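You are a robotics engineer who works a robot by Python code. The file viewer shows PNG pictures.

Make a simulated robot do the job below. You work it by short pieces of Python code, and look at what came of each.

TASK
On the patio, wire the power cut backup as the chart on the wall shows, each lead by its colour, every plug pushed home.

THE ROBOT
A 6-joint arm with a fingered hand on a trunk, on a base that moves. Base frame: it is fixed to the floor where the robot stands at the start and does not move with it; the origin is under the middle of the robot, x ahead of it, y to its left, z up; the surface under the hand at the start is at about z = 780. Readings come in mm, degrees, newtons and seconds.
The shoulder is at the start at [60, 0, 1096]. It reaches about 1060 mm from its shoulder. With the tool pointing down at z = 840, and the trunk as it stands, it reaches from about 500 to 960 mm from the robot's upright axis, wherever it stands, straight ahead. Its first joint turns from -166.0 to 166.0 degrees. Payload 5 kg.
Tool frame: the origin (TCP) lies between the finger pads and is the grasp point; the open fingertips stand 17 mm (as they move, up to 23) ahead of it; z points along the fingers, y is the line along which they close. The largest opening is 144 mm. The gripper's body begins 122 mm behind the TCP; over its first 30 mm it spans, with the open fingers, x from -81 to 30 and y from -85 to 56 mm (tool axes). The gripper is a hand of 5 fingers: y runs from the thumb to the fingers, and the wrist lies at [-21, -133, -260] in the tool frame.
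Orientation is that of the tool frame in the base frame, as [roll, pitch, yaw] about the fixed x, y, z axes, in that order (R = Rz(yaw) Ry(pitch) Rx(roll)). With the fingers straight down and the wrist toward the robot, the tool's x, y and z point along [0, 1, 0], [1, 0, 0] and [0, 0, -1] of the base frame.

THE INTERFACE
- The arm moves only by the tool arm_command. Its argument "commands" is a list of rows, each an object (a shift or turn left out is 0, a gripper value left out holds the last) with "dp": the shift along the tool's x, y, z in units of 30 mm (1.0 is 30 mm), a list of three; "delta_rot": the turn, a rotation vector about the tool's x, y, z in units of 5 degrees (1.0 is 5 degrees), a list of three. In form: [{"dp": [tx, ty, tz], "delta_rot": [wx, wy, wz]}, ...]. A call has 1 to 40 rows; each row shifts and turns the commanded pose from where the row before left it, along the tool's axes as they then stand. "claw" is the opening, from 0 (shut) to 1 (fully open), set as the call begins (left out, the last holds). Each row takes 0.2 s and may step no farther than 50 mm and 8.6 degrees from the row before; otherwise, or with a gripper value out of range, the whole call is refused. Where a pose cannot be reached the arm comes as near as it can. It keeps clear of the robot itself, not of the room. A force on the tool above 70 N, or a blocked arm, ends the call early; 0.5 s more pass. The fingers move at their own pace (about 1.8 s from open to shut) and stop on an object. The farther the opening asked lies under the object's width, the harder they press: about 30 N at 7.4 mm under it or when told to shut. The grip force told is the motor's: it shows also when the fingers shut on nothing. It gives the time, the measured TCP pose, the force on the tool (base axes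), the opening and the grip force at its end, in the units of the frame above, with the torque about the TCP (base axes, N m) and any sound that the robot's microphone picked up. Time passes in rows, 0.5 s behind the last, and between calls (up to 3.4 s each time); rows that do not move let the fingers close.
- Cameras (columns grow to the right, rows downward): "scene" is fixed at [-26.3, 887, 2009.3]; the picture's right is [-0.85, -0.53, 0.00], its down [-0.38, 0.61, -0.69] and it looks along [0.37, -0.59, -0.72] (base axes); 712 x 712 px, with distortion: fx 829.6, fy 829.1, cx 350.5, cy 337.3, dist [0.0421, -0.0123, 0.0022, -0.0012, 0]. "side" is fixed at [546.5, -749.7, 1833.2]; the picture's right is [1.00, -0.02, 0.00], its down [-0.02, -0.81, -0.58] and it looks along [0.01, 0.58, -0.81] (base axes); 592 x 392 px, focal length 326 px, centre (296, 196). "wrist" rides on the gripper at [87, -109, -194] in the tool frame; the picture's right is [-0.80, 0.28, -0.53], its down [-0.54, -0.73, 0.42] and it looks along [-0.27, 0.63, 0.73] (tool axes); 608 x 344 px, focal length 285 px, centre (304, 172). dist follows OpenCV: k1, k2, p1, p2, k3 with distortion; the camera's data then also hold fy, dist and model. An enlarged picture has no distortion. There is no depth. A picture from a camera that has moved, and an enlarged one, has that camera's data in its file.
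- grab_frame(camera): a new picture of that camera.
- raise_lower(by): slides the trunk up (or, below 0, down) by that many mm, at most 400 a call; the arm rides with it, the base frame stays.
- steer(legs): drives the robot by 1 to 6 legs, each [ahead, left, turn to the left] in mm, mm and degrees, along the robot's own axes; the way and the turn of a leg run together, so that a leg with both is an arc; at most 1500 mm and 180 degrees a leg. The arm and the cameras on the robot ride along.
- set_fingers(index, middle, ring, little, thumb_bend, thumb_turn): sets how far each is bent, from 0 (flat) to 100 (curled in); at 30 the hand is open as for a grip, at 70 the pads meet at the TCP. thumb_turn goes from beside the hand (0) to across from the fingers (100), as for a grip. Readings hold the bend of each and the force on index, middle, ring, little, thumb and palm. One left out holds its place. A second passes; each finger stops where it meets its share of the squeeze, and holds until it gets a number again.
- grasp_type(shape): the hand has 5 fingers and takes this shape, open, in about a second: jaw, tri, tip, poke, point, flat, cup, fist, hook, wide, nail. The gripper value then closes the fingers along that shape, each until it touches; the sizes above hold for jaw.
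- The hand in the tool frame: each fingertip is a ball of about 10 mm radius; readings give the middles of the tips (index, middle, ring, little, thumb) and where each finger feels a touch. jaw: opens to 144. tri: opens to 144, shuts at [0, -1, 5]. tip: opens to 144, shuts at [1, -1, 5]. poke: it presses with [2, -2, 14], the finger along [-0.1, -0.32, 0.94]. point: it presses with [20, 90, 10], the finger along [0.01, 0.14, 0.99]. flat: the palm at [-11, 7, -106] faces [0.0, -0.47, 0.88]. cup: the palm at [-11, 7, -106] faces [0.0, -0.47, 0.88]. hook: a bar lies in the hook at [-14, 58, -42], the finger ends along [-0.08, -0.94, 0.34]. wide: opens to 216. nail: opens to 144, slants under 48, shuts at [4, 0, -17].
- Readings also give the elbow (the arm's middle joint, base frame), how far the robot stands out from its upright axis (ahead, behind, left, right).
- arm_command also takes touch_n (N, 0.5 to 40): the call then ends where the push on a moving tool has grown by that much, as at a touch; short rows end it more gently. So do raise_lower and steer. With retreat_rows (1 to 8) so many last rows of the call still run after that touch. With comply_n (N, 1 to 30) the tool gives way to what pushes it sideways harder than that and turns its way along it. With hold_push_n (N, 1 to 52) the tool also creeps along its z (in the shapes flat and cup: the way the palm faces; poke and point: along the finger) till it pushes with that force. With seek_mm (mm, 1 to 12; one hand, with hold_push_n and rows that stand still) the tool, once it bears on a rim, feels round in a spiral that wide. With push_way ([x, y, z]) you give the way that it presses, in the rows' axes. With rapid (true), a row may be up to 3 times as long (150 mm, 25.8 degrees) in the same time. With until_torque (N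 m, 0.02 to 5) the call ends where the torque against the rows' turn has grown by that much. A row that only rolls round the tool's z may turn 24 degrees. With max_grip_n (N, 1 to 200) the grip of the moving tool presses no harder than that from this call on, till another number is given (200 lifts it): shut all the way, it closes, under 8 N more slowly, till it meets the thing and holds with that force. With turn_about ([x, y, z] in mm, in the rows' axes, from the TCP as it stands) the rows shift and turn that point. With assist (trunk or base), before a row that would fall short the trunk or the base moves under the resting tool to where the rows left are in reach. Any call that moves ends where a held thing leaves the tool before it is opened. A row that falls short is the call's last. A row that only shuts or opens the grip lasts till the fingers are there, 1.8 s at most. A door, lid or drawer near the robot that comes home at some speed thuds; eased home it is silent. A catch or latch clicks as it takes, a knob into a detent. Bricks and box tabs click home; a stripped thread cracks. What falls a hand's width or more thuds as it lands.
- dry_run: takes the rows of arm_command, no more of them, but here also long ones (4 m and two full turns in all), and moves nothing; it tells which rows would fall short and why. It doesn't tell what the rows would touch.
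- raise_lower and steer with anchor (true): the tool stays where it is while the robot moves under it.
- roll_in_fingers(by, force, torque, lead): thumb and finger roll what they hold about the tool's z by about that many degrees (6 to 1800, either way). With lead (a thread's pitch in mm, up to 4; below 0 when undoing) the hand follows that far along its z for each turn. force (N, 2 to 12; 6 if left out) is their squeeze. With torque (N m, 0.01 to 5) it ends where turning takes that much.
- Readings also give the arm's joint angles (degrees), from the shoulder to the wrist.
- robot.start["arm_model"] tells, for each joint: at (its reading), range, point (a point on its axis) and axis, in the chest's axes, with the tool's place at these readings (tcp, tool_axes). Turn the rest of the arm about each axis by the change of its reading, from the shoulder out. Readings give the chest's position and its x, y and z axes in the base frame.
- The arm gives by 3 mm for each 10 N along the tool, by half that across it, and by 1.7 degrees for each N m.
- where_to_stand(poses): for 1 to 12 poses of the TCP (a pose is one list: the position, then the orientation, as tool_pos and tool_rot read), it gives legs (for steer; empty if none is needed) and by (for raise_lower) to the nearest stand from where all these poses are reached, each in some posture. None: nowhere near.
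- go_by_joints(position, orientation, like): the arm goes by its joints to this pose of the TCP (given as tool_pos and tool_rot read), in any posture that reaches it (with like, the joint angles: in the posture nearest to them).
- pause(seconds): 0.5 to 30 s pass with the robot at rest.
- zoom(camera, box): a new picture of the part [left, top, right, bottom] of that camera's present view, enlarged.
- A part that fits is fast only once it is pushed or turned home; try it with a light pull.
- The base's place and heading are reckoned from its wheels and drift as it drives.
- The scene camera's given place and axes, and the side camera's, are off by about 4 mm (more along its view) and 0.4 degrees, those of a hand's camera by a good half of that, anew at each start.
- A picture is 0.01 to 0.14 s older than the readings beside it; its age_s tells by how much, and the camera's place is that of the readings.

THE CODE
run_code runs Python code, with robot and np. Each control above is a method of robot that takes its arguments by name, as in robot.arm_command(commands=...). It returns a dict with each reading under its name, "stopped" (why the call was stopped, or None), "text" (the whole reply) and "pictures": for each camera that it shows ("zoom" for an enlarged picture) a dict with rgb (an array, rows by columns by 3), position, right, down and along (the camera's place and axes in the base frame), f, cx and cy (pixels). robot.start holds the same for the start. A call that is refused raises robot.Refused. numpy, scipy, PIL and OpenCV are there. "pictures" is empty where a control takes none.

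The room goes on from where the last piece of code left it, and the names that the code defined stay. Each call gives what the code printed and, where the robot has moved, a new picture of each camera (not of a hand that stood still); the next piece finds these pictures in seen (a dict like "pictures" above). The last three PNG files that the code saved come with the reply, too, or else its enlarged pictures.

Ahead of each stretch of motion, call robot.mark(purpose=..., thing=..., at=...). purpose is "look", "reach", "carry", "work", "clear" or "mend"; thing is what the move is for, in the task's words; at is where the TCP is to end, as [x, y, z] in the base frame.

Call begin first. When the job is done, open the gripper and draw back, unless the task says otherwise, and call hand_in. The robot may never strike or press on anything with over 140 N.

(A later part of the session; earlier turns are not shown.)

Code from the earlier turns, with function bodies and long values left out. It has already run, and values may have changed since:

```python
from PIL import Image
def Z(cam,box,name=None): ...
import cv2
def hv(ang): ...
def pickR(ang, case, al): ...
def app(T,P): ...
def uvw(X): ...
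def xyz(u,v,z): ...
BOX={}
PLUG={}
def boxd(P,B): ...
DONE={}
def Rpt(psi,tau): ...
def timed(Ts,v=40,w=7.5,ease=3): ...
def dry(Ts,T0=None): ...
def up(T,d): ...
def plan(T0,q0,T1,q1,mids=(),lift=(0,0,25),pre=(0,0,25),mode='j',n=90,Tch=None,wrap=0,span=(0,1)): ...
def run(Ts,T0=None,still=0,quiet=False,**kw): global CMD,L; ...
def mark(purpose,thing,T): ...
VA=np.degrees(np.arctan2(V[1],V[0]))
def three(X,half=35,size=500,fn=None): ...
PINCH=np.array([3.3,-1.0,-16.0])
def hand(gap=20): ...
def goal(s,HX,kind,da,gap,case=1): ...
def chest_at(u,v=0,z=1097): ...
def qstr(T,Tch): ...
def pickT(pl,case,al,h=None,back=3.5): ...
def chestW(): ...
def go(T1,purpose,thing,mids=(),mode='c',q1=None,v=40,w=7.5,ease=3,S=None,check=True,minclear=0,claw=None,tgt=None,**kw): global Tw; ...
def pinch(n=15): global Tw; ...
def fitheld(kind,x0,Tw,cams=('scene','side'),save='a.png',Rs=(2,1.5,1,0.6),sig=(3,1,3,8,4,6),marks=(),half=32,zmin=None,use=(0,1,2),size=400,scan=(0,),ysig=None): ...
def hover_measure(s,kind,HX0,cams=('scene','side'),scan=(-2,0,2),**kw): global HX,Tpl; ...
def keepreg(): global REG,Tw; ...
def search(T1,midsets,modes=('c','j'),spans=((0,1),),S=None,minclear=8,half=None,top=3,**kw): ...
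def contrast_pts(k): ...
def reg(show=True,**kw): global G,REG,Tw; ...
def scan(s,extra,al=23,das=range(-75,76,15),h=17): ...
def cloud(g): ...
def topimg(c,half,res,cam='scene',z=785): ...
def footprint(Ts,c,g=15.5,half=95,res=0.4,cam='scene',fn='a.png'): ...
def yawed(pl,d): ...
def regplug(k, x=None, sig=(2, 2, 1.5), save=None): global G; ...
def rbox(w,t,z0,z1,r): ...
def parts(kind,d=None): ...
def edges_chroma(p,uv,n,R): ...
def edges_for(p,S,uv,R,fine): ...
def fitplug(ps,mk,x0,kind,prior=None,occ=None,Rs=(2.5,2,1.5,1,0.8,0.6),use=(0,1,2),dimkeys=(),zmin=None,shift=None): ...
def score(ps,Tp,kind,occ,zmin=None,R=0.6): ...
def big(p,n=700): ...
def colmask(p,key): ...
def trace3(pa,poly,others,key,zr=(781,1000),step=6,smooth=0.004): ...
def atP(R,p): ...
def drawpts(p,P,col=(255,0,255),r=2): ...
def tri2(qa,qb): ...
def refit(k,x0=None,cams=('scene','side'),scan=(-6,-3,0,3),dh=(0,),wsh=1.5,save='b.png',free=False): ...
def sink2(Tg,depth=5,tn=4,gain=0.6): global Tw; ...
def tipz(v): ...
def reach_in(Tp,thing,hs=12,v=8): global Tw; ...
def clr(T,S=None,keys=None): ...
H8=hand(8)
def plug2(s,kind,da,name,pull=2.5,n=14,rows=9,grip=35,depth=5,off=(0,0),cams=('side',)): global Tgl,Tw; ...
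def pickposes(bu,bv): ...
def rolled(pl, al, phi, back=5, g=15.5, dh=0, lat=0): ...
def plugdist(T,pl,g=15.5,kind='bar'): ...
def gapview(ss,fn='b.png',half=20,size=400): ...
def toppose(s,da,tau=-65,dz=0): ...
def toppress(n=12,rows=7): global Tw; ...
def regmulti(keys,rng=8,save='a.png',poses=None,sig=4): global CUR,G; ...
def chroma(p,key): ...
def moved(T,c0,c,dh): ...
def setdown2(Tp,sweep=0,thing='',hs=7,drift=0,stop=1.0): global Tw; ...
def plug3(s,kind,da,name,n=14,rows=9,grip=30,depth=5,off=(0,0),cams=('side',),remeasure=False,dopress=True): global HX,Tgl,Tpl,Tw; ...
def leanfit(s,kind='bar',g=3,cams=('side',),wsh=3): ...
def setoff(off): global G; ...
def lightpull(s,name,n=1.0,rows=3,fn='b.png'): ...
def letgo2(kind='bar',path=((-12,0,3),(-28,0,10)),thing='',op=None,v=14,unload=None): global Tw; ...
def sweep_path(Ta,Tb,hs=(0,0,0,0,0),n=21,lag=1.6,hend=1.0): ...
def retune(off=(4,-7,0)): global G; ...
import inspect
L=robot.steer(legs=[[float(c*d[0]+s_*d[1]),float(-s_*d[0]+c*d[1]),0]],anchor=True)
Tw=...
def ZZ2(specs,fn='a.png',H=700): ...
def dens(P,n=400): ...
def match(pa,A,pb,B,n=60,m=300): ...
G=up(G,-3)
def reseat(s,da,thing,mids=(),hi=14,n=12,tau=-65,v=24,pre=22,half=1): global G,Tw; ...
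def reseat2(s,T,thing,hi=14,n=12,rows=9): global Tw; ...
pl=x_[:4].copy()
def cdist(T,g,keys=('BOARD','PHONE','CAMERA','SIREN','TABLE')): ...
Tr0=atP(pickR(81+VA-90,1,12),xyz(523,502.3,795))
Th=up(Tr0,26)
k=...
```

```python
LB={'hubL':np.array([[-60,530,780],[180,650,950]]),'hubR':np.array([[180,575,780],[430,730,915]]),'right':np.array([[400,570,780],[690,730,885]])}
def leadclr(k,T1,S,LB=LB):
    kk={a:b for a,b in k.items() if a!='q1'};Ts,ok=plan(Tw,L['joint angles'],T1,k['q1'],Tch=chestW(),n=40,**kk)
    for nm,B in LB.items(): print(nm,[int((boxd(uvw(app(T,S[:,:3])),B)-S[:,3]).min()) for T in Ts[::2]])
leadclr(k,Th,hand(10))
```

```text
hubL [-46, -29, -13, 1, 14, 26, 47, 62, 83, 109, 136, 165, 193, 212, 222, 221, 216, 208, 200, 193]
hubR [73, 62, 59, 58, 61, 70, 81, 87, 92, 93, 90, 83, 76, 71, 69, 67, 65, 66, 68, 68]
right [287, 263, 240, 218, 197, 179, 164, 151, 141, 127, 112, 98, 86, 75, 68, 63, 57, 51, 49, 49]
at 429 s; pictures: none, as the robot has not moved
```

```python
go(Th,'reach','purple lead, free plug',S=hand(10),v=36,w=7.5,ease=4,tgt=Tr0,claw=2,**k)
retune((3,-8,0));reg(rng=10);CUR='pu';x_=refit('pu1',cams=('scene','side'),scan=(-2,0,2))
```

```text
30 {'ok': True, 'q': [28, 42, 95, -73, 31, 109], 'marg': 3, 'jump': 3, 'clear': (16.4, 'PHONE', (2, -48, -26)), 'arm': 182, 'selfc': 137, 'rot': 192, 'jt': 346, 'mid': (49.9, 'PHONE')}
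t436.5 pinch[ 615.9 -370.7  822.4] psi/tau[-84.1  11.8] F[-0.1, -1.0, -0.1] Tq[0.02, -0.03, 0.03] gap0.0 grip29.7 ff[0.1, 0.1, 0.0, 0.0, 0.1] tips[[5.9, 5.5, -16.3], [2.7, -8.2, -19.0]] q[ 28  42  95 -74  31 109] err[-1.9  9.2  1.4] [-0.1  0.2  0.3]  {"joints allow a turn about the tool's z of": [90.0, -20.0]}
pnp [-1.81  0.53 -1.32 -0.05  0.22  0.14] sd [0.03 0.07 0.17] PHONE:0.8 CAMERA:1.0 NURSERY:0.8 
pu1 [ 602.22 -376.93  784.9    95.09    0.13    0.  ] uv [516.27 488.07 784.9 ] ang 171 [(108, 1.0)] [[-0.0, 0.0], [0.0, 0.0], [0.0, 0.0]]
at 436 s; pictures: scene, wrist, side, b.png
```

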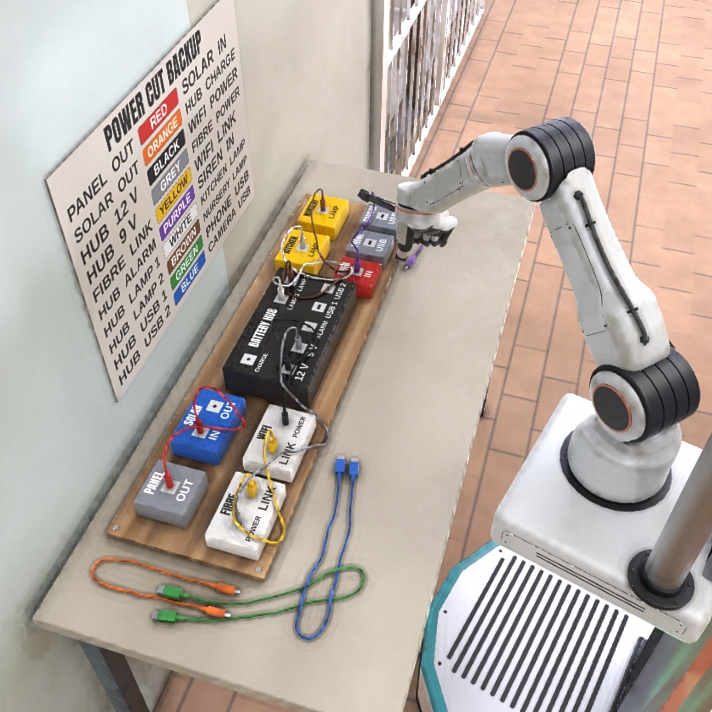

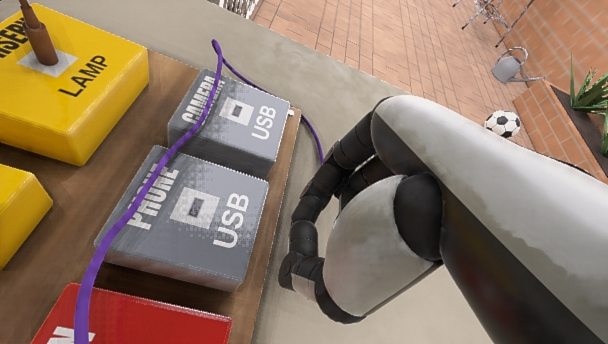

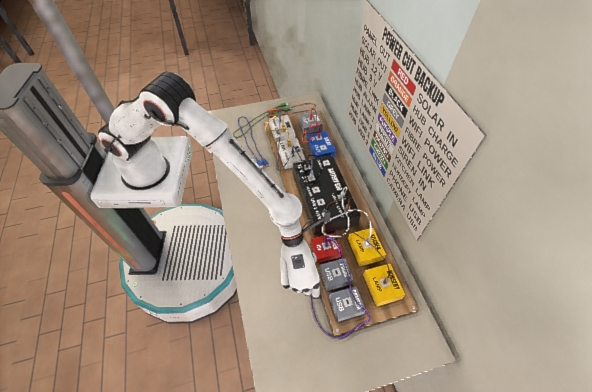

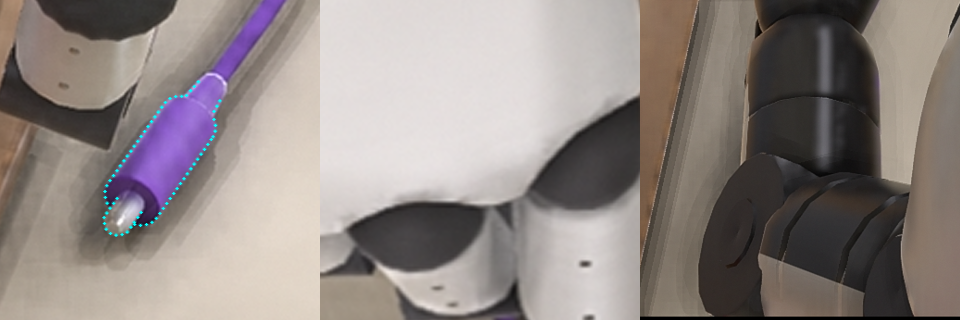

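```python
pl=x_[:4].copy()
for u_,v_,z_ in[(520,502,797),(520,502,795),(521,501.5,795),(521,501,794),(521,499,793)]:
    T=atP(pickR(81+VA-90,1,12),xyz(u_,v_,z_));print((u_,v_,z_),cdist(T,-8,('BOARD','PHONE','TABLE')),'plug',plugdist(T,pl,-8,'bar'))
way=[(81,520.5,501.5,812),(81,520.5,501.5,801),(81,520.5,501,796),(80,520.5,497,793.5),(78,520,488,793),(74,519.5,473,793),(71,519,459,793)]
Ts=[Tw]+[atP(pickR(a+VA-90,1,12),xyz(u_,v_,z_)) for a,u_,v_,z_ in way]
Tt=timed(Ts,v=6,w=3,ease=2);print(len(Tt),dry(Tt,Tw));print([qstr(T,chestW()) for T in (Ts[-1],)])
```

```text
(520, 502, 797) {'BOARD': 2.0, 'PHONE': 16.2, 'TABLE': 5.5} plug 2.9
(520, 502, 795) {'BOARD': 2.0, 'PHONE': 16.2, 'TABLE': 3.5} plug 1.6
(521, 501.5, 795) {'BOARD': 2.5, 'PHONE': 16.7, 'TABLE': 3.5} plug 1.3
(521, 501, 794) {'BOARD': 2.3, 'PHONE': 17.2, 'TABLE': 2.5} plug 0.4
(521, 499, 793) {'BOARD': 1.7, 'PHONE': 19.2, 'TABLE': 1.5} plug -1.8
13 every row is in reach
['[28, 43, 99, -80, 35, 122] / [28, 43, 99, 118, -35, -40] self149 arm164']
at 436 s; pictures: scene, wrist, side
```

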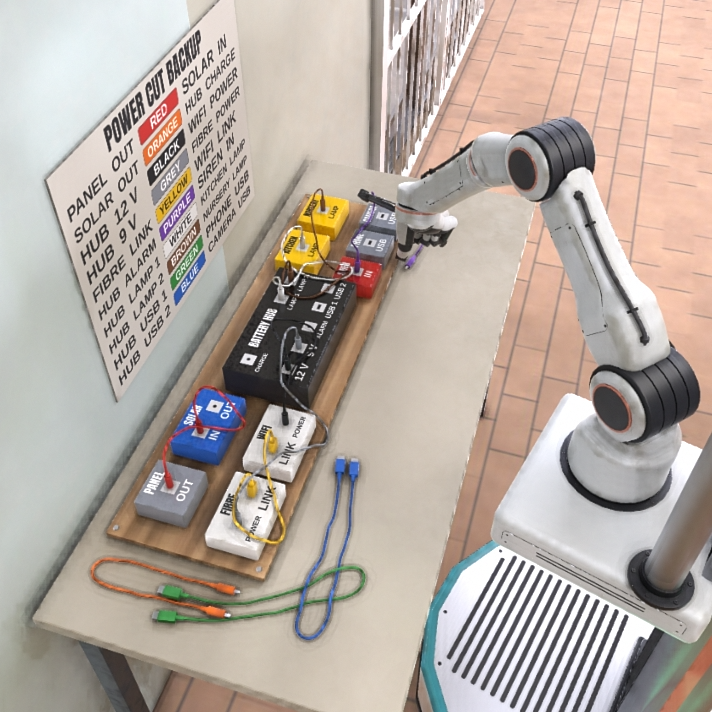

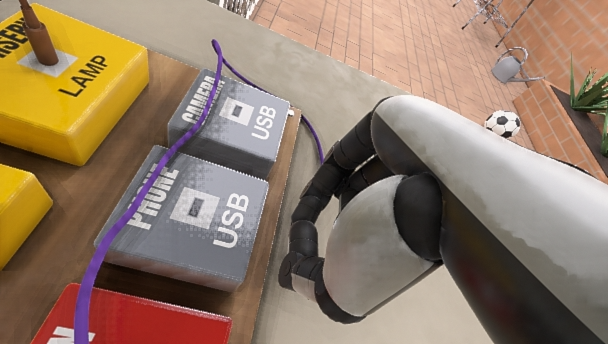

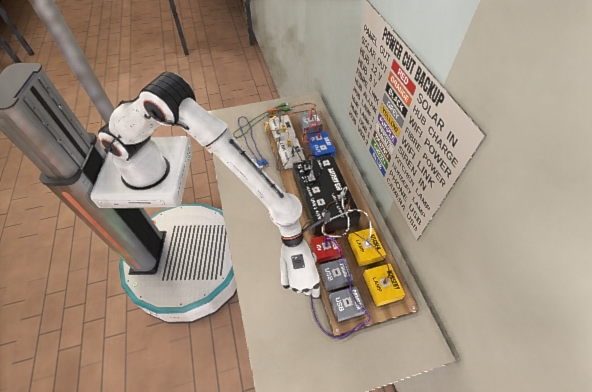

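```python
mark('work','purple lead, free plug: draw it away from the board',Ts[-1]);Tt=timed(Ts,v=5,w=3,ease=2)
run(Tt,T0=Tw,touch_n=10);keepreg();print(uvw(app(Tw,PINCH)))
three(xyz(517,445,785),half=50,size=450)
```

```text
t439.9 pinch[ 574.2 -380.9  793.1] psi/tau[-94.3  12.3] F[0.5, 0.3, 0.9] Tq[0.0, 0.0, -0.01] gap0.0 grip29.9 ff[0.0, 0.1, 0.0, 0.1, 0.1] tips[[5.3, 6.2, -16.7], [2.7, -8.2, -19.0]] q[ 28  43  99 -80  35 122] err[-0.5  6.1  0.1] [ 0.3 -0.3  0.1]  {"joints allow a turn about the tool's z of": [120.0, -20.0]}
[519.07 457.94 792.77]
at 440 s; pictures: scene, wrist, side, a.png
```

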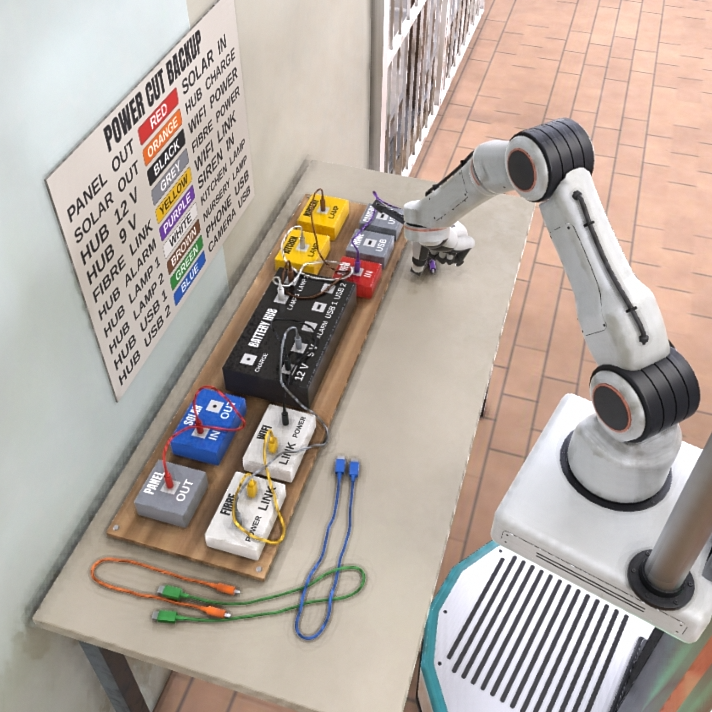

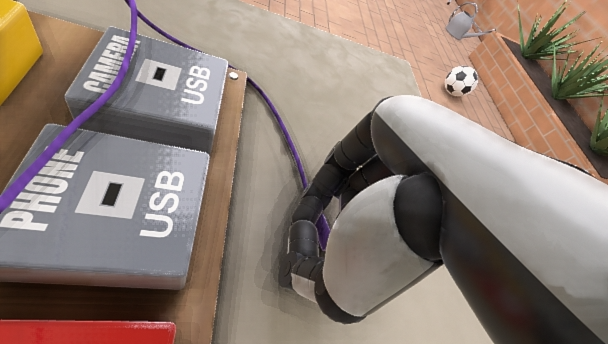

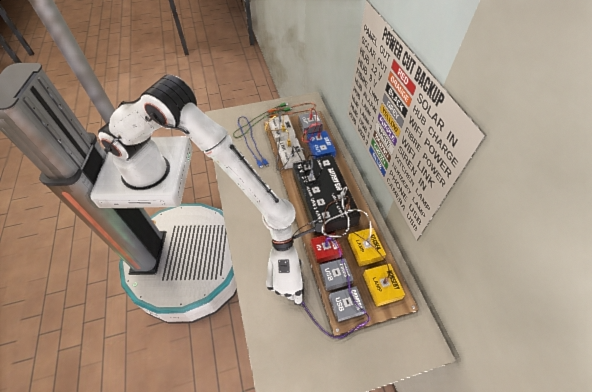

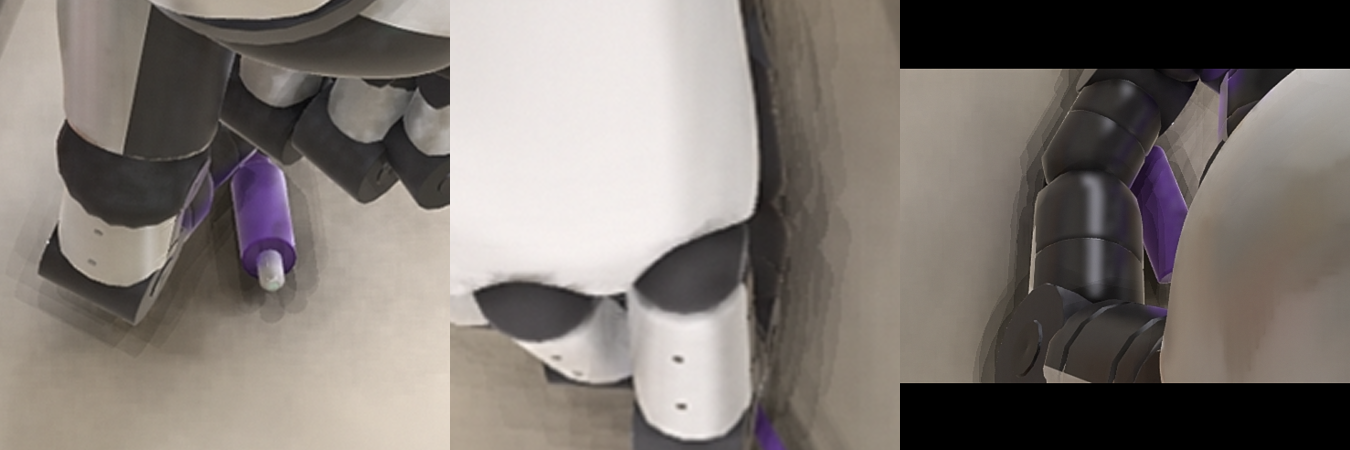

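```python
reg();best=[]
for a in(195,205):
    p=xyz(518,440,785);best.append(refit('pu1',[p[0],p[1],785,a+VA-90],cams=('scene',),scan=(-6,-3,0,3,6)))
pl=best[-1][:4].copy();ang=(pl[3]-VA+90)%360
for yaw in(0,-10,-15,-20):
  for al in(24,27):
    p2=pl.copy();p2[3]+=yaw;T=pickT(p2,1,al,back=5);print(round(ang+yaw),al,clr(T,hand(15))[:3],qstr(T,chestW()),qstr(T,chest_at(60,-35)))
```

```text
pnp [ 1.33  0.35  0.29  0.02 -0.05  0.04] sd [0.14 0.07 0.46] PHONE:0.8 CAMERA:1.0 
pu1 [ 558.92 -400.37  784.89  114.43   -0.04   -0.  ] uv [528.06 440.27 784.89] ang -170 [(73, 0.45), (28, 0.32)] [[0.0, -0.0], [-0.8, 0.4]]
pu1 [ 555.19 -395.23  784.93  124.16    0.16    0.  ] uv [522.15 437.95 784.93] ang -160 [(83, 0.9), (19, 0.53)] [[-0.0, -0.0], [0.0, 1.1]]
200 24 [(-1.1, 'TABLE'), (13.2, 'BOARD'), (22.8, 'PHONE')] none [47, 65, 60, 14, 91, -118] / [47, 65, 60, -111, -91, 116] self9 arm171
200 27 [(-1.0, 'TABLE'), (12.1, 'BOARD'), (21.3, 'CAMERA')] none [47, 68, 55, 12, 96, -117] / [47, 68, 55, -110, -96, 121] self0 arm164
190 24 [(-1.1, 'TABLE'), (16.0, 'BOARD'), (22.2, 'PHONE')] [51, 76, 39, 13, 97, -110] / [51, 76, 40, -108, -97, 128] self-1 arm171 [48, 61, 69, 23, 81, -112] / [48, 61, 69, -111, -81, 114] self22 arm171
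190 27 [(-1.0, 'TABLE'), (15.1, 'BOARD'), (21.9, 'PHONE')] [52, 81, 31, 10, 103, -109] / [52, 81, 31, -105, -103, 135] self-10 arm164 [49, 63, 65, 21, 85, -111] / [48, 63, 65, -109, -85, 118] self15 arm164
185 24 [(-1.1, 'TABLE'), (18.0, 'BOARD'), (22.6, 'PHONE')] [52, 72, 47, 18, 90, -107] / [52, 72, 47, -109, -89, 126] self8 arm171 [49, 58, 73, 27, 76, -110] / [49, 58, 73, -110, -76, 113] self29 arm171
185 27 [(-1.0, 'TABLE'), (17.2, 'BOARD'), (22.5, 'PHONE')] [52, 76, 41, 16, 95, -106] / [52, 75, 41, -107, -95, 131] self1 arm164 [49, 61, 70, 26, 80, -109] / [49, 61, 70, -109, -80, 117] self23 arm164
180 24 [(-1.1, 'TABLE'), (19.7, 'BOARD'), (23.5, 'PHONE')] [52, 68, 54, 23, 83, -104] / [52, 68, 54, -109, -83, 124] self18 arm171 [49, 56, 78, 32, 71, -107] / [49, 56, 78, -109, -71, 112] self36 arm171
180 27 [(-1.0, 'TABLE'), (19.6, 'BOARD'), (23.5, 'PHONE')] [53, 71, 49, 21, 88, -103] / [53, 71, 49, -108, -88, 129] self11 arm164 [50, 58, 75, 30, 75, -107] / [50, 58, 75, -108, -75, 116] self30 arm164
at 440 s; pictures: b.png
```

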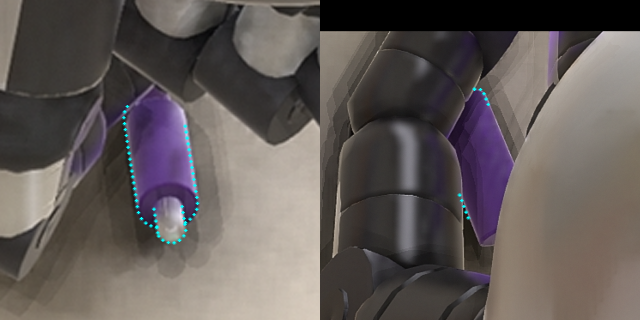

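```python
p2=pl.copy();p2[3]+=182-ang;p2[:3]=pl[:3]-5*hv(pl[3])+5*hv(p2[3]);Tp=pickT(p2,1,25,back=5);Th=up(Tp,24)
k=search(Th,[[]],modes=('j',),S=hand(12),minclear=1,lift=(0,2,24),pre=(0,0,4),half=-1);print(k)
if k: 
    kk={a:b for a,b in k.items() if a!='q1'};Ts,ok=plan(Tw,L['joint angles'],Th,k['q1'],Tch=chestW(),**kk);Tt=timed(Ts,v=20,w=7,ease=3);print(dry(Tt,Tw));print(dry([Th,Tp][0:1] if False else Tt+[up(Tp,12),Tp],Tw))
```

```text
579 mids 0 j  {'ok': True, 'q': [52, 69, 50, -109, -89, 128], 'marg': 42, 'jump': 6, 'clear': (13.9, 'TABLE', (1, -50, -33)), 'arm': 163, 'selfc': 10, 'rot': 114, 'jt': 303, 'mid': None}
519,459,793 ψ-94 τ12 e0 | 517,459,803 ψ-94 τ12 e0 | 517,459,811 ψ-94 τ12 e0 | 517,459,816 ψ-94 τ12 e0 | 518,456,817 ψ-74 τ17 e-3 | 523,446,818 ψ-30 τ31 e-3 | 526,439,818 ψ11 τ26 e0 | 526,439,814 ψ16 τ25 e0
{'mids': [], 'mode': 'j', 'q1': array([  52.17,   68.57,    0.  ,   50.28, -108.53,  -88.93,  127.97]), 'lift': (0, 2, 24), 'pre': (0, 0, 4)}
every row is in reach
every row is in reach
at 440 s; pictures: scene, wrist, side
```

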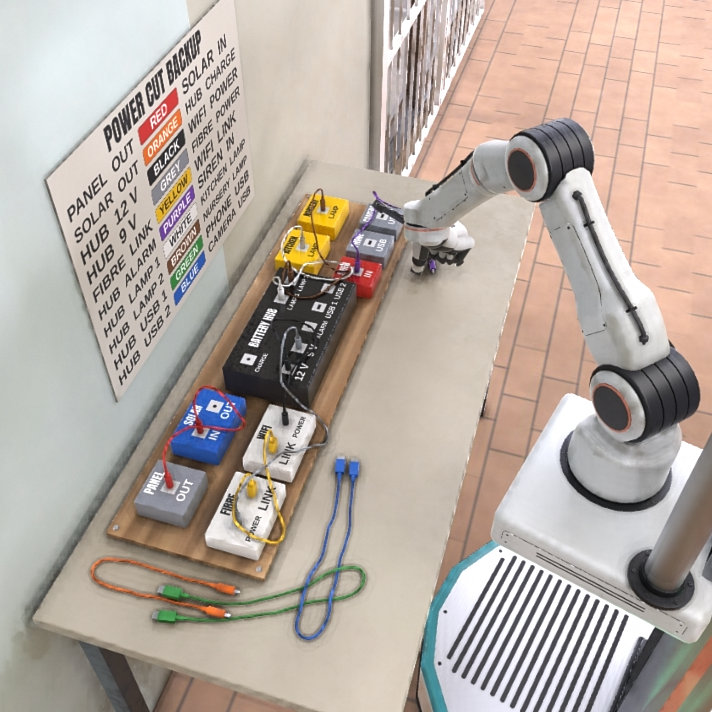

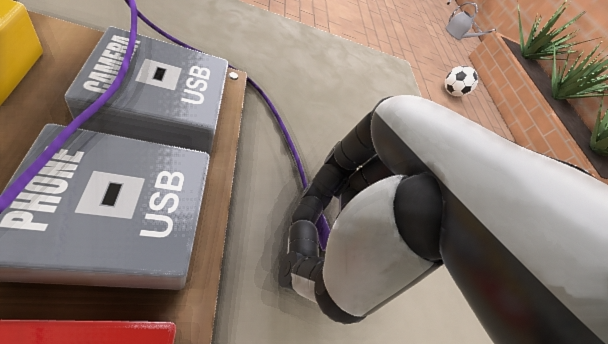

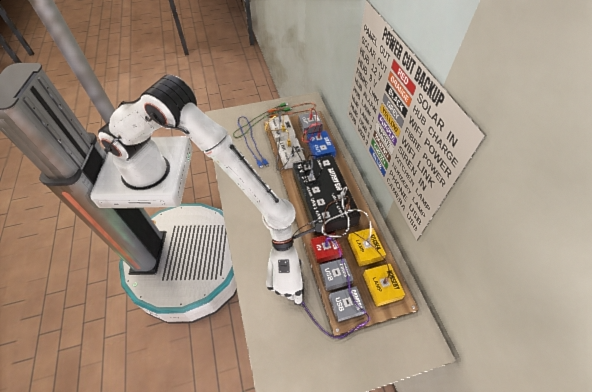

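```python
go(Th,'reach','purple lead, free plug',S=hand(12),minclear=1,v=14,w=7,ease=3,tgt=Tp,claw=15,**k)
retune((3,-8,0));reg(rng=10);CUR='pu';x_=refit('pu1',pl,cams=('scene','side'),scan=(-4,0,4),dh=(-6,0))
```

```text
21 {'ok': True, 'q': [52, 69, 50, -109, -89, 128], 'marg': 42, 'jump': 4, 'clear': (13.9, 'TABLE', (1, -50, -33)), 'arm': 163, 'selfc': 10, 'rot': 114, 'jt': 303, 'mid': None}
t444.5 pinch[ 557.1 -392.8  814.5] psi/tau[17.1 25.3] F[0.2, 0.1, -0.3] Tq[-0.03, -0.04, 0.03] gap15.4 grip0.0 ff[0.0, 0.0, 0.0, 0.1, 0.0] tips[[4.5, 17.8, -16.1], [2.9, -19.1, -18.4]] q[  52   69   49 -109  -90  129] err[-1.1  6.6 -0.2] [0.2 0.4 0.5]  {"joints allow a turn about the tool's z of": [50.0, -10.0]}
pnp [-5.52  1.79 -0.26 -0.02 -0.07 -0.05] sd [0.08 0.08 0.12] USB2:0.8 SIREN:0.9 PHONE:1.0 KITCHEN:0.8 NURSERY:0.9 
pu1 [ 557.34 -396.85  784.92  116.46    0.03    0.  ] uv [524.26 439.62 784.92] ang -168 [(102, 0.97), (92, 0.98)] [[-0.0, 0.0], [0.0, -0.0], [0.2, 0.0]]
at 445 s; pictures: scene, wrist, side, b.png
```

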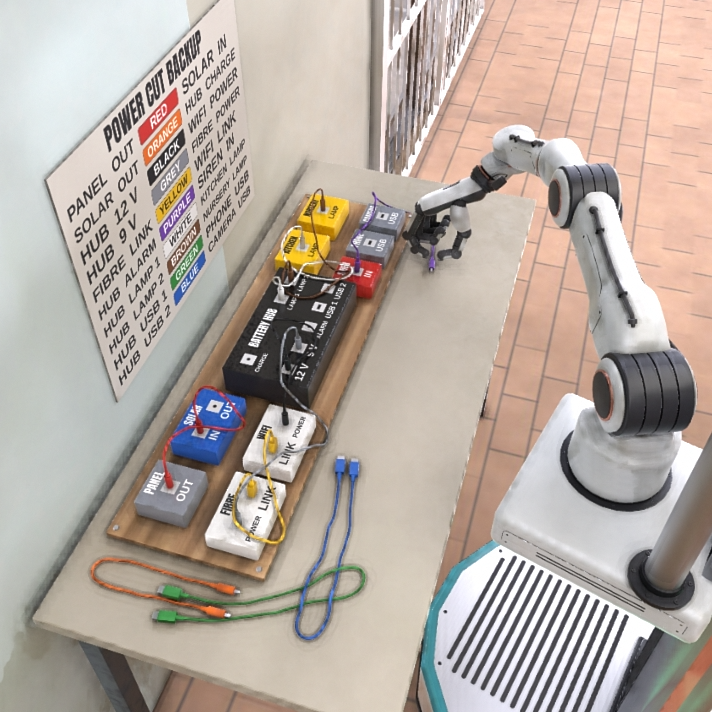

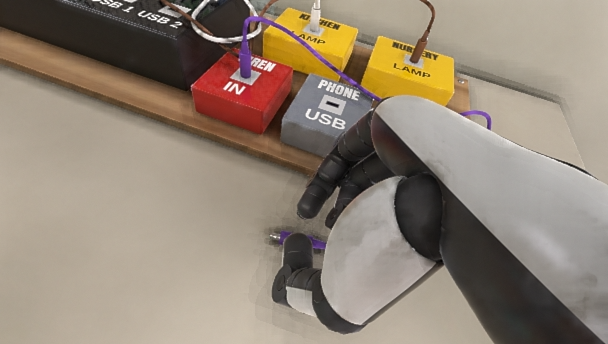

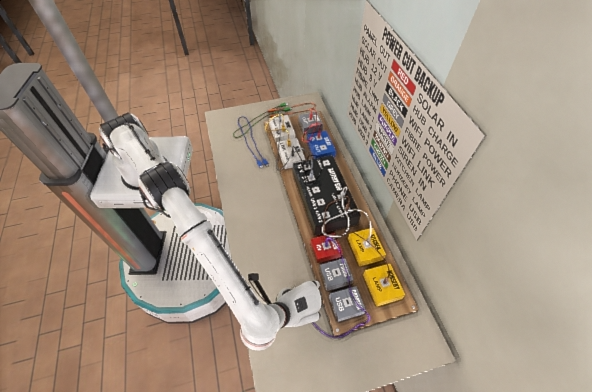

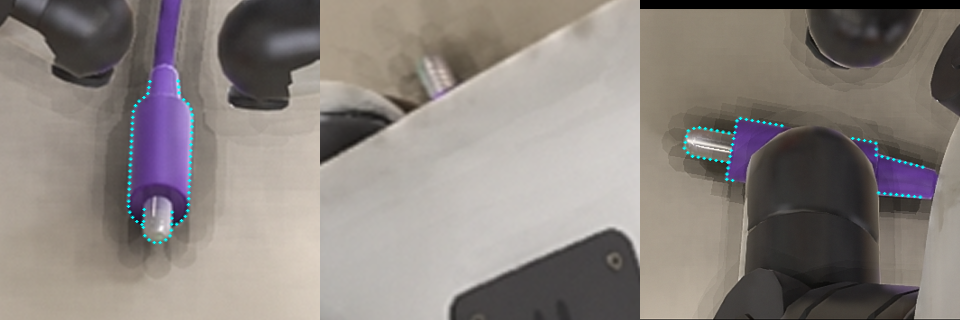

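```python
pl=x_[:4].copy();PLUG['pu1']=pl.copy();p2=pl.copy();p2[3]=183+VA-90;p2[:3]=pl[:3]-5*hv(pl[3])+5*hv(p2[3]);Tp=pickT(p2,1,25.5,back=5);print(qstr(Tp,chestW()),dry([up(Tp,12),Tp],Tw),plugdist(Tp,pl))
setdown2(Tp,0,'purple lead, free plug');reg()
HX,Tpl=fitheld('bar',[4.5,0,-9.3,26,8,0],Tw,scan=(-3,0,3),cams=('scene',),sig=(3,3,3,3,12,3))
```

```text
[52, 74, 43, 18, 91, -104] / [52, 74, 43, -108, -91, 130] self6 arm168 every row is in reach 1.9
set: F [0.0, 0.4, -0.2] None 
down: dz 0.6 [-0.7, -0.6, 2.9] [[-1.7, 10.8, -6.2], None, None, None, [-2.8, -17.6, -7.1]] (True, False)
pnp [ 0.81 -0.84 -0.57 -0.03  0.04 -0.07] sd [0.1  0.11 0.13] SIREN:0.9 PHONE:1.0 KITCHEN:0.8 NURSERY:0.9 
held [ 5.3  -1.9  -8.1  25.48 -8.47  0.  ] back 5.3 [(120, 0.95), (102, 0.9)] [[-0.0, 0.0], [-0.1, -0.0]]
at 447 s; pictures: scene, wrist, side, a.png
```

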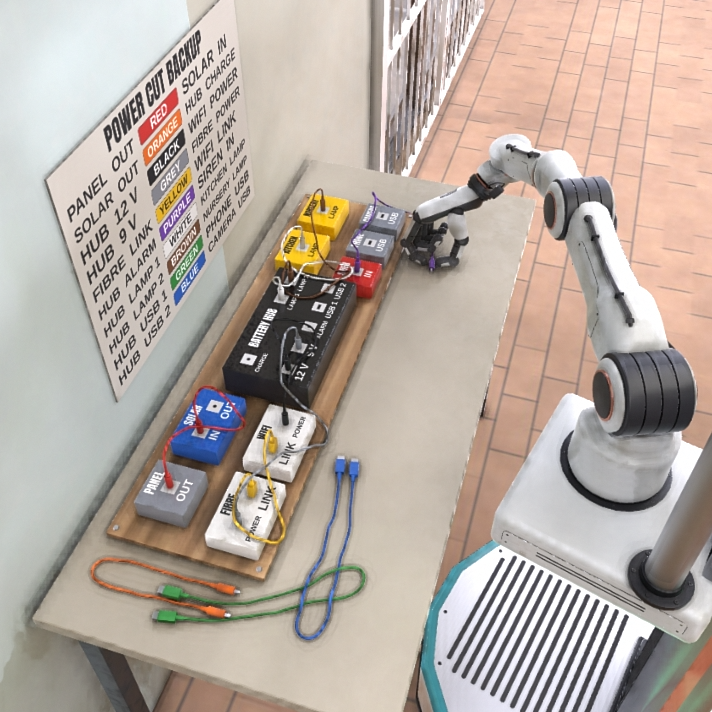

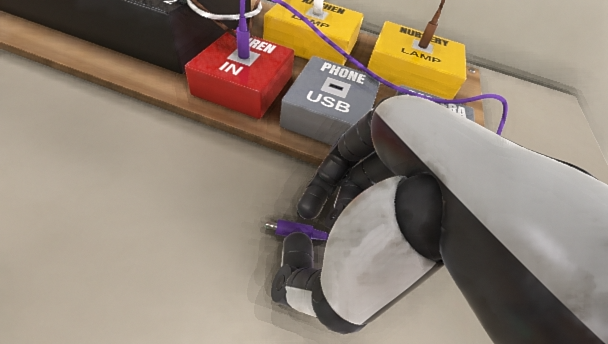

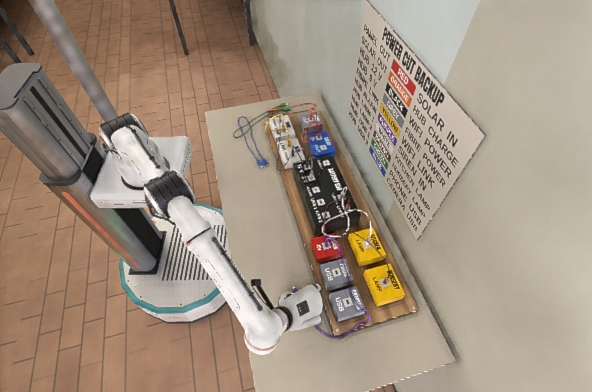

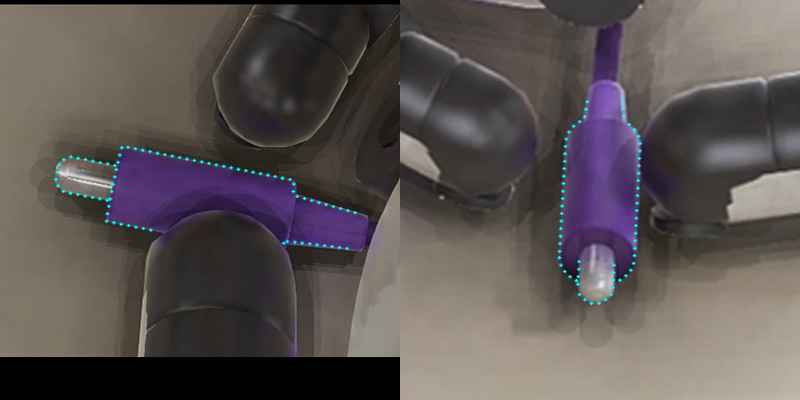

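```python
pinch(15);HX,Tpl=fitheld('bar',[5,-0.6,-8.5,26,-3,0],Tw,scan=(-3,0,3),cams=('scene',))
s='ALARM';da=15;HXp=np.array([4.3,-0.2,-6.5,22,-2,0.])
Tg=goal(s,HXp,'bar',da,19);print(clr(goal(s,HXp,'bar',da,-9),H8),qstr(Tg,chestW()))
for mids in ([xyz(440,410,890),xyz(260,370,895),xyz(150,380,900),xyz(165,500,930)],[xyz(440,410,890),xyz(260,350,890),xyz(120,350,895),xyz(150,480,930)]):
    k=search(up(Tg,3),[mids],modes=('j',),S=H8,minclear=-2,lift=(0,0,25),pre=(0,0,22),half=-1);print(k is not None)
```

```text
t448.5 pinch[ 561.7 -394.7  789.8] psi/tau[18.  25.4] F[-0.8, -0.9, 3.2] Tq[-0.01, 0.01, 0.03] gap5.5 grip11.7 ff[6.4, 0.1, 0.0, 0.0, 6.8] tips[[5.4, 10.8, -17.4], [4.6, -14.1, -19.8]] q[  52   74   44 -108  -91  129] err[ 1.8  7.1 -0.9] [-0.  -0.1  0.2]  {'mean force': [-0.06, -0.05, 2.63], 'touch': [[2.9, 4.7, -12.7], None, None, None, [3.4, -7.9, -11.9]], "joints allow a turn about the tool's z of": [50.0, -10.0]}
held [ 5.23 -0.22 -8.95 25.03 -3.21 -0.  ] back 4.7 [(96, 0.95), (63, 0.98)] [[0.0, 0.0], [-0.1, 0.0]]
[(6.0, 'HUB'), (16.5, 'plug 9V'), (20.0, 'relief 9V'), (54.5, 'TABLE')] [30, 46, 96, 43, 99, 112] / [30, 46, 96, -76, -99, -7] self104 arm157
667 mids 0 j  {'ok': True, 'q': [30, 46, 96, -76, -99, -6], 'marg': 21, 'jump': 3, 'clear': (-1.6, 'TABLE', (3, 12, -15)), 'arm': 167, 'selfc': 5, 'rot': 133, 'jt': 377, 'mid': (46.3, 'PHONE')}
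529,440,790 ψ17 τ25 e0 | 501,430,857 ψ22 τ23 e3 | 409,400,891 ψ33 τ21 e10 | 284,371,894 ψ49 τ14 e22 | 176,376,897 ψ69 τ-4 e31 | 151,433,918 ψ96 τ-38 e26 | 178,545,929 ψ114 τ-58 e11 | 198,601,904 ψ119 τ-68 e1
True
696 mids 0 j  {'ok': True, 'q': [30, 46, 96, -76, -99, -6], 'marg': 16, 'jump': 4, 'clear': (-1.6, 'TABLE', (3, 12, -15)), 'arm': 167, 'selfc': 5, 'rot': 135, 'jt': 394, 'mid': (47.7, 'relief 9V')}
529,440,790 ψ17 τ25 e0 | 495,429,863 ψ22 τ24 e3 | 396,393,890 ψ33 τ23 e10 | 265,350,890 ψ46 τ17 e23 | 139,348,892 ψ65 τ2 e33 | 133,414,918 ψ95 τ-36 e28 | 170,538,929 ψ114 τ-58 e11 | 198,601,904 ψ119 τ-68 e1
True
at 449 s; pictures: scene, wrist, side, a.png
```

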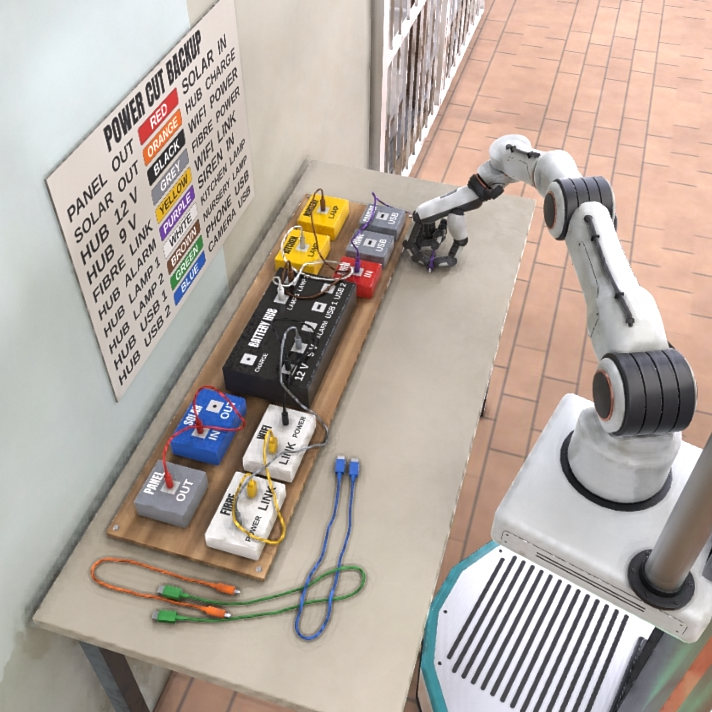

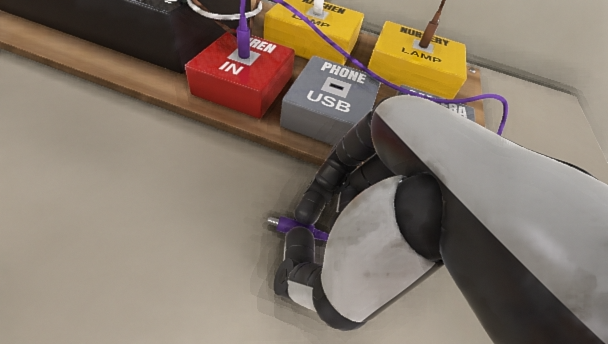

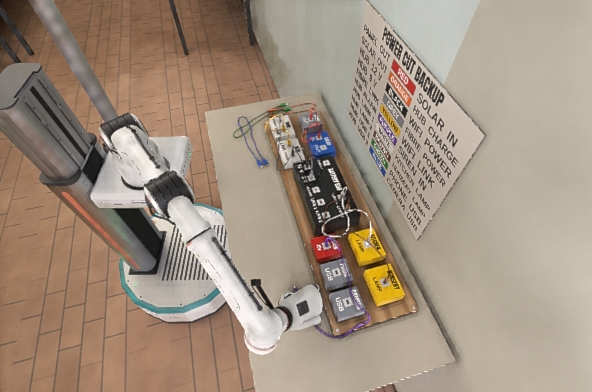

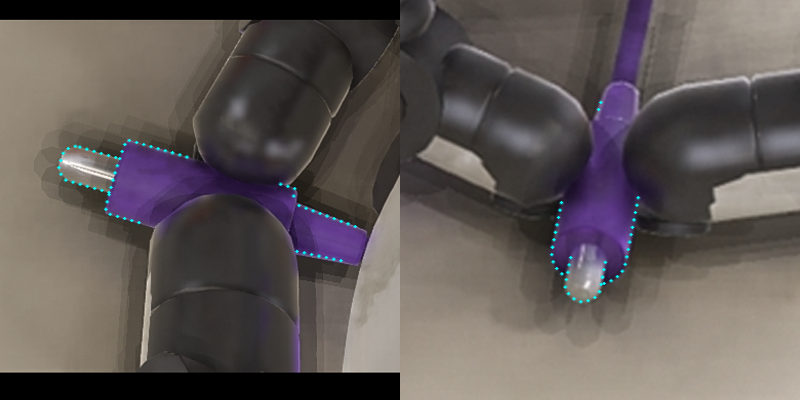

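```python
go(up(Tg,3),'carry','purple plug to HUB ALARM',S=H8,minclear=-2,v=32,w=6.5,ease=4,**k)
G=up(G,-3);keepreg();reg(rng=10);CUR=None;e=hover_measure(s,'bar',HXp)
```

```text
31 {'ok': True, 'q': [30, 46, 96, -76, -99, -6], 'marg': 16, 'jump': 2, 'clear': (-1.6, 'TABLE', (3, 12, -15)), 'arm': 164, 'selfc': 5, 'rot': 135, 'jt': 394, 'mid': (43.9, 'PHONE')}
t455.4 pinch[633.  -32.9 904.2] psi/tau[119.8 -68.2] F[-0.6, -0.1, 0.5] Tq[0.02, -0.02, -0.05] gap1.5 grip6.2 ff[6.7, 0.1, 0.1, 0.1, 6.9] tips[[4.4, 10.6, -14.4], [2.1, -13.8, -18.1]] q[ 30  46  96 -76 -99  -7] err[ 0.4  7.7 -0.6] [ 0.1 -0.2  0.2]  {'touch': [[2.1, 4.0, -12.1], None, None, None, [2.0, -6.8, -13.0]], "joints allow a turn about the tool's z of": [230.0, -110.0]}
pnp [ 1.95 -3.31  0.18  0.09 -0.25 -0.15] sd [0.16 0.16 0.04] PANEL:0.8 12V:0.8 CHARGE:0.7 9V:0.6 ALARM:1.0 USB1:1.0 LAMP1:0.6 F_POW:0.4 F_LINK:0.8 W_LINK:0.7 W_POW:0.6 
pnp [-0.1  -0.13  0.02  0.   -0.   -0.02] sd [0.16 0.16 0.04] PANEL:0.8 12V:0.8 CHARGE:0.7 9V:0.6 ALARM:1.0 USB1:1.0 LAMP1:0.6 F_POW:0.4 F_LINK:0.8 W_LINK:0.6 W_POW:0.5 
held [ 4.68 -0.25 -6.82 20.95 -2.5   0.  ] back 4.5 [(95, 0.96), (58, 0.9), (32, 0.69)] [[-0.0, -0.0], [-0.0, -0.1], [0.1, -0.0]]
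tip-socket (u,v,z) [ 3.06 -0.17 17.8 ] lean(u,v) deg [ 0.8 -0.8] yaw 14.9
at 455 s; pictures: scene, wrist, side, a.png
```

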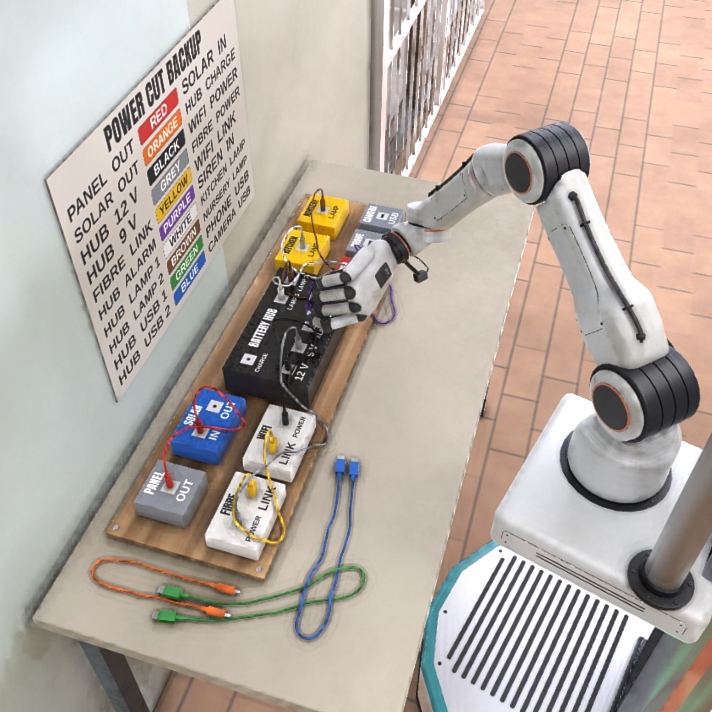

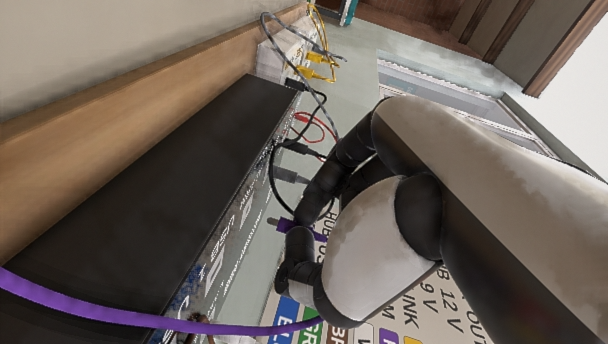

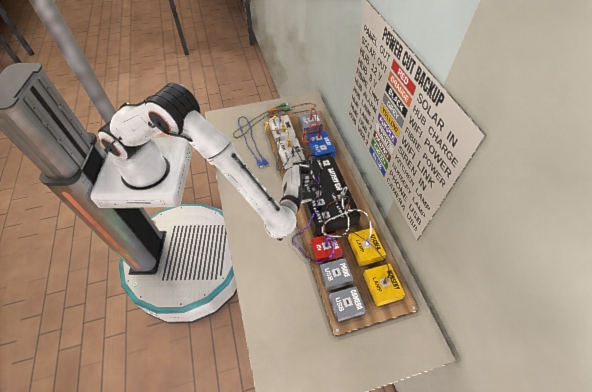

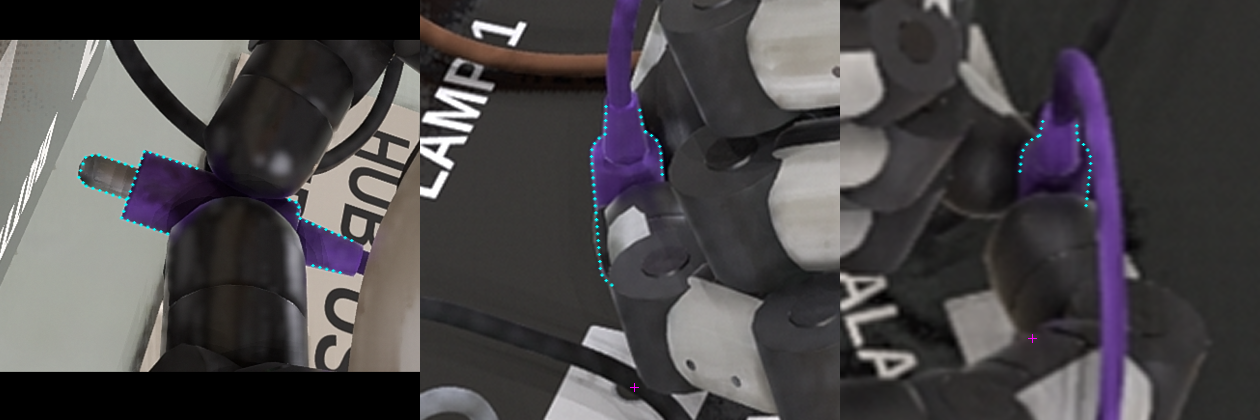

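```python
h=plug3('ALARM','bar',15,('purple','HUB ALARM'),grip=35,rows=10,remeasure=True,cams=('scene','side'));print(h)
```

```text
seated clearance [(6.2, 'HUB'), (17.1, 'plug 9V'), (20.6, 'relief 9V'), (49.9, 'TABLE')]
pnp [ 1.98  0.44  0.37  0.01  0.04 -0.01] sd [0.72 2.68 0.51] W_LINK:0.7 W_POW:0.5 REJECTED
at 3.5: reading [ 0.3  -0.52  3.84] camera [ 0.3  -0.52  3.84] [0.3, -1.0, -0.6]
held [ 4.49 -0.21 -6.68 19.54 -3.52  0.  ] back 4.2 [(88, 0.97), (59, 0.78), (33, 0.82)] [[-0.0, -0.0], [-0.1, -0.2], [0.2, 0.0]]
tip-socket (u,v,z) [ 0.72 -0.78  3.99] lean(u,v) deg [ 1.3 -1.1] yaw 15.1
entered: tool vs rim pose [-0.83 -0.61 -3.  ] F(u,v,z) [-0.58  0.15  2.8 ]  
press: sank 9.2 F [-1.8, 0.9, 11.9] mean [-0.71, 0.49, 8.04] grip 30.3 [[0.7, 4.7, -8.8], None, None, None, [1.0, -5.4, -11.0]] heard: snap 
snap
at 461 s; pictures: scene, wrist, side, c.png, b.png
```

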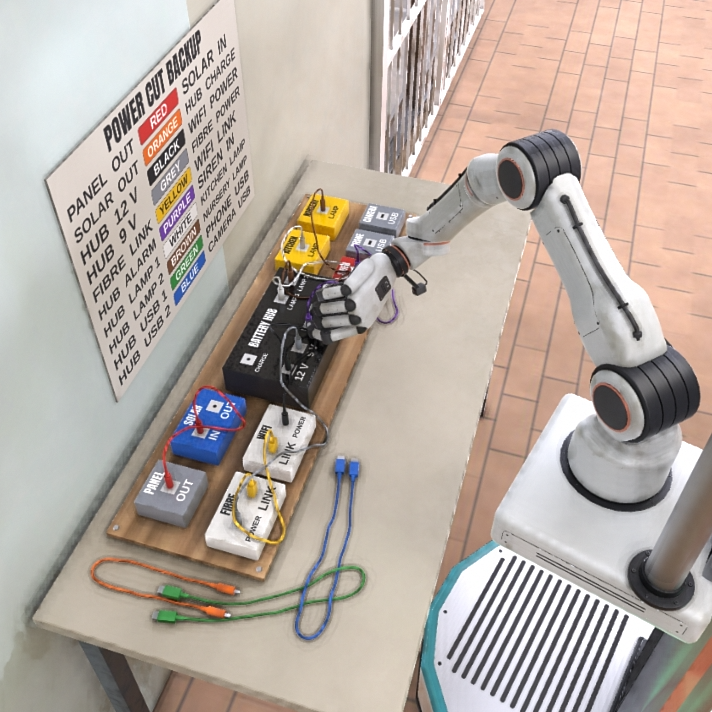

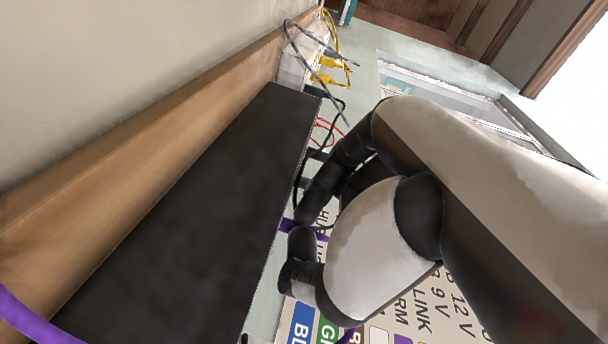

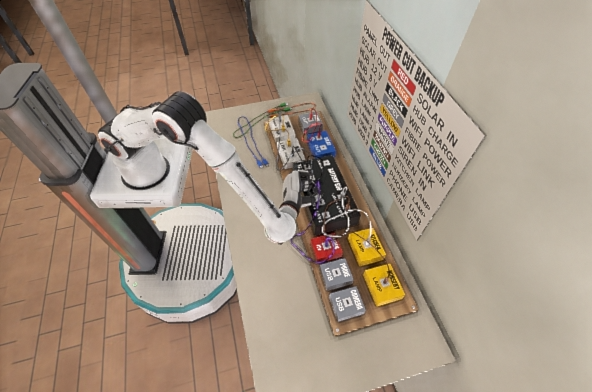

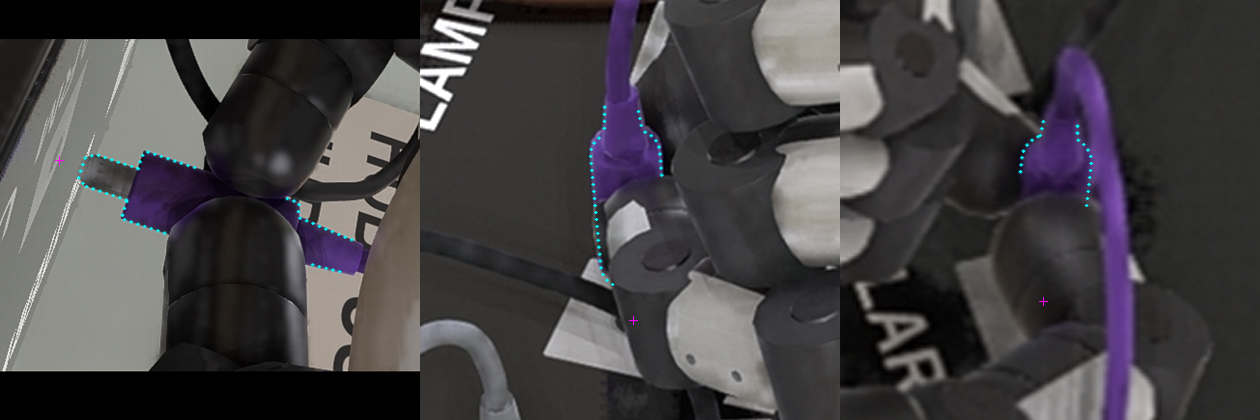

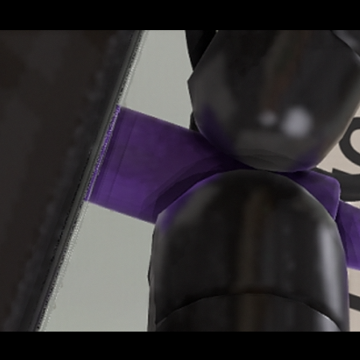

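```python
DONE['ALARM']='pu1'
import itertools;_n=itertools.count(1)
def show(specs,H=700):
    ims=[]
    for cam,box in specs:
        im=np.asarray(Z(cam,box)['rgb']).astype(np.uint8);ims.append(cv2.resize(im,(int(im.shape[1]*H/im.shape[0]),H),interpolation=cv2.INTER_CUBIC))
    im=np.hstack(ims);im=cv2.resize(im,None,fx=min(1,1700/im.shape[1]),fy=min(1,1700/im.shape[1]),interpolation=cv2.INTER_AREA);Image.fromarray(im).save('v%d.png'%next(_n))
show([('scene',[290,215,430,355]),('side',[262,165,372,280])])
```

```text
at 461 s; pictures: v1.png
```

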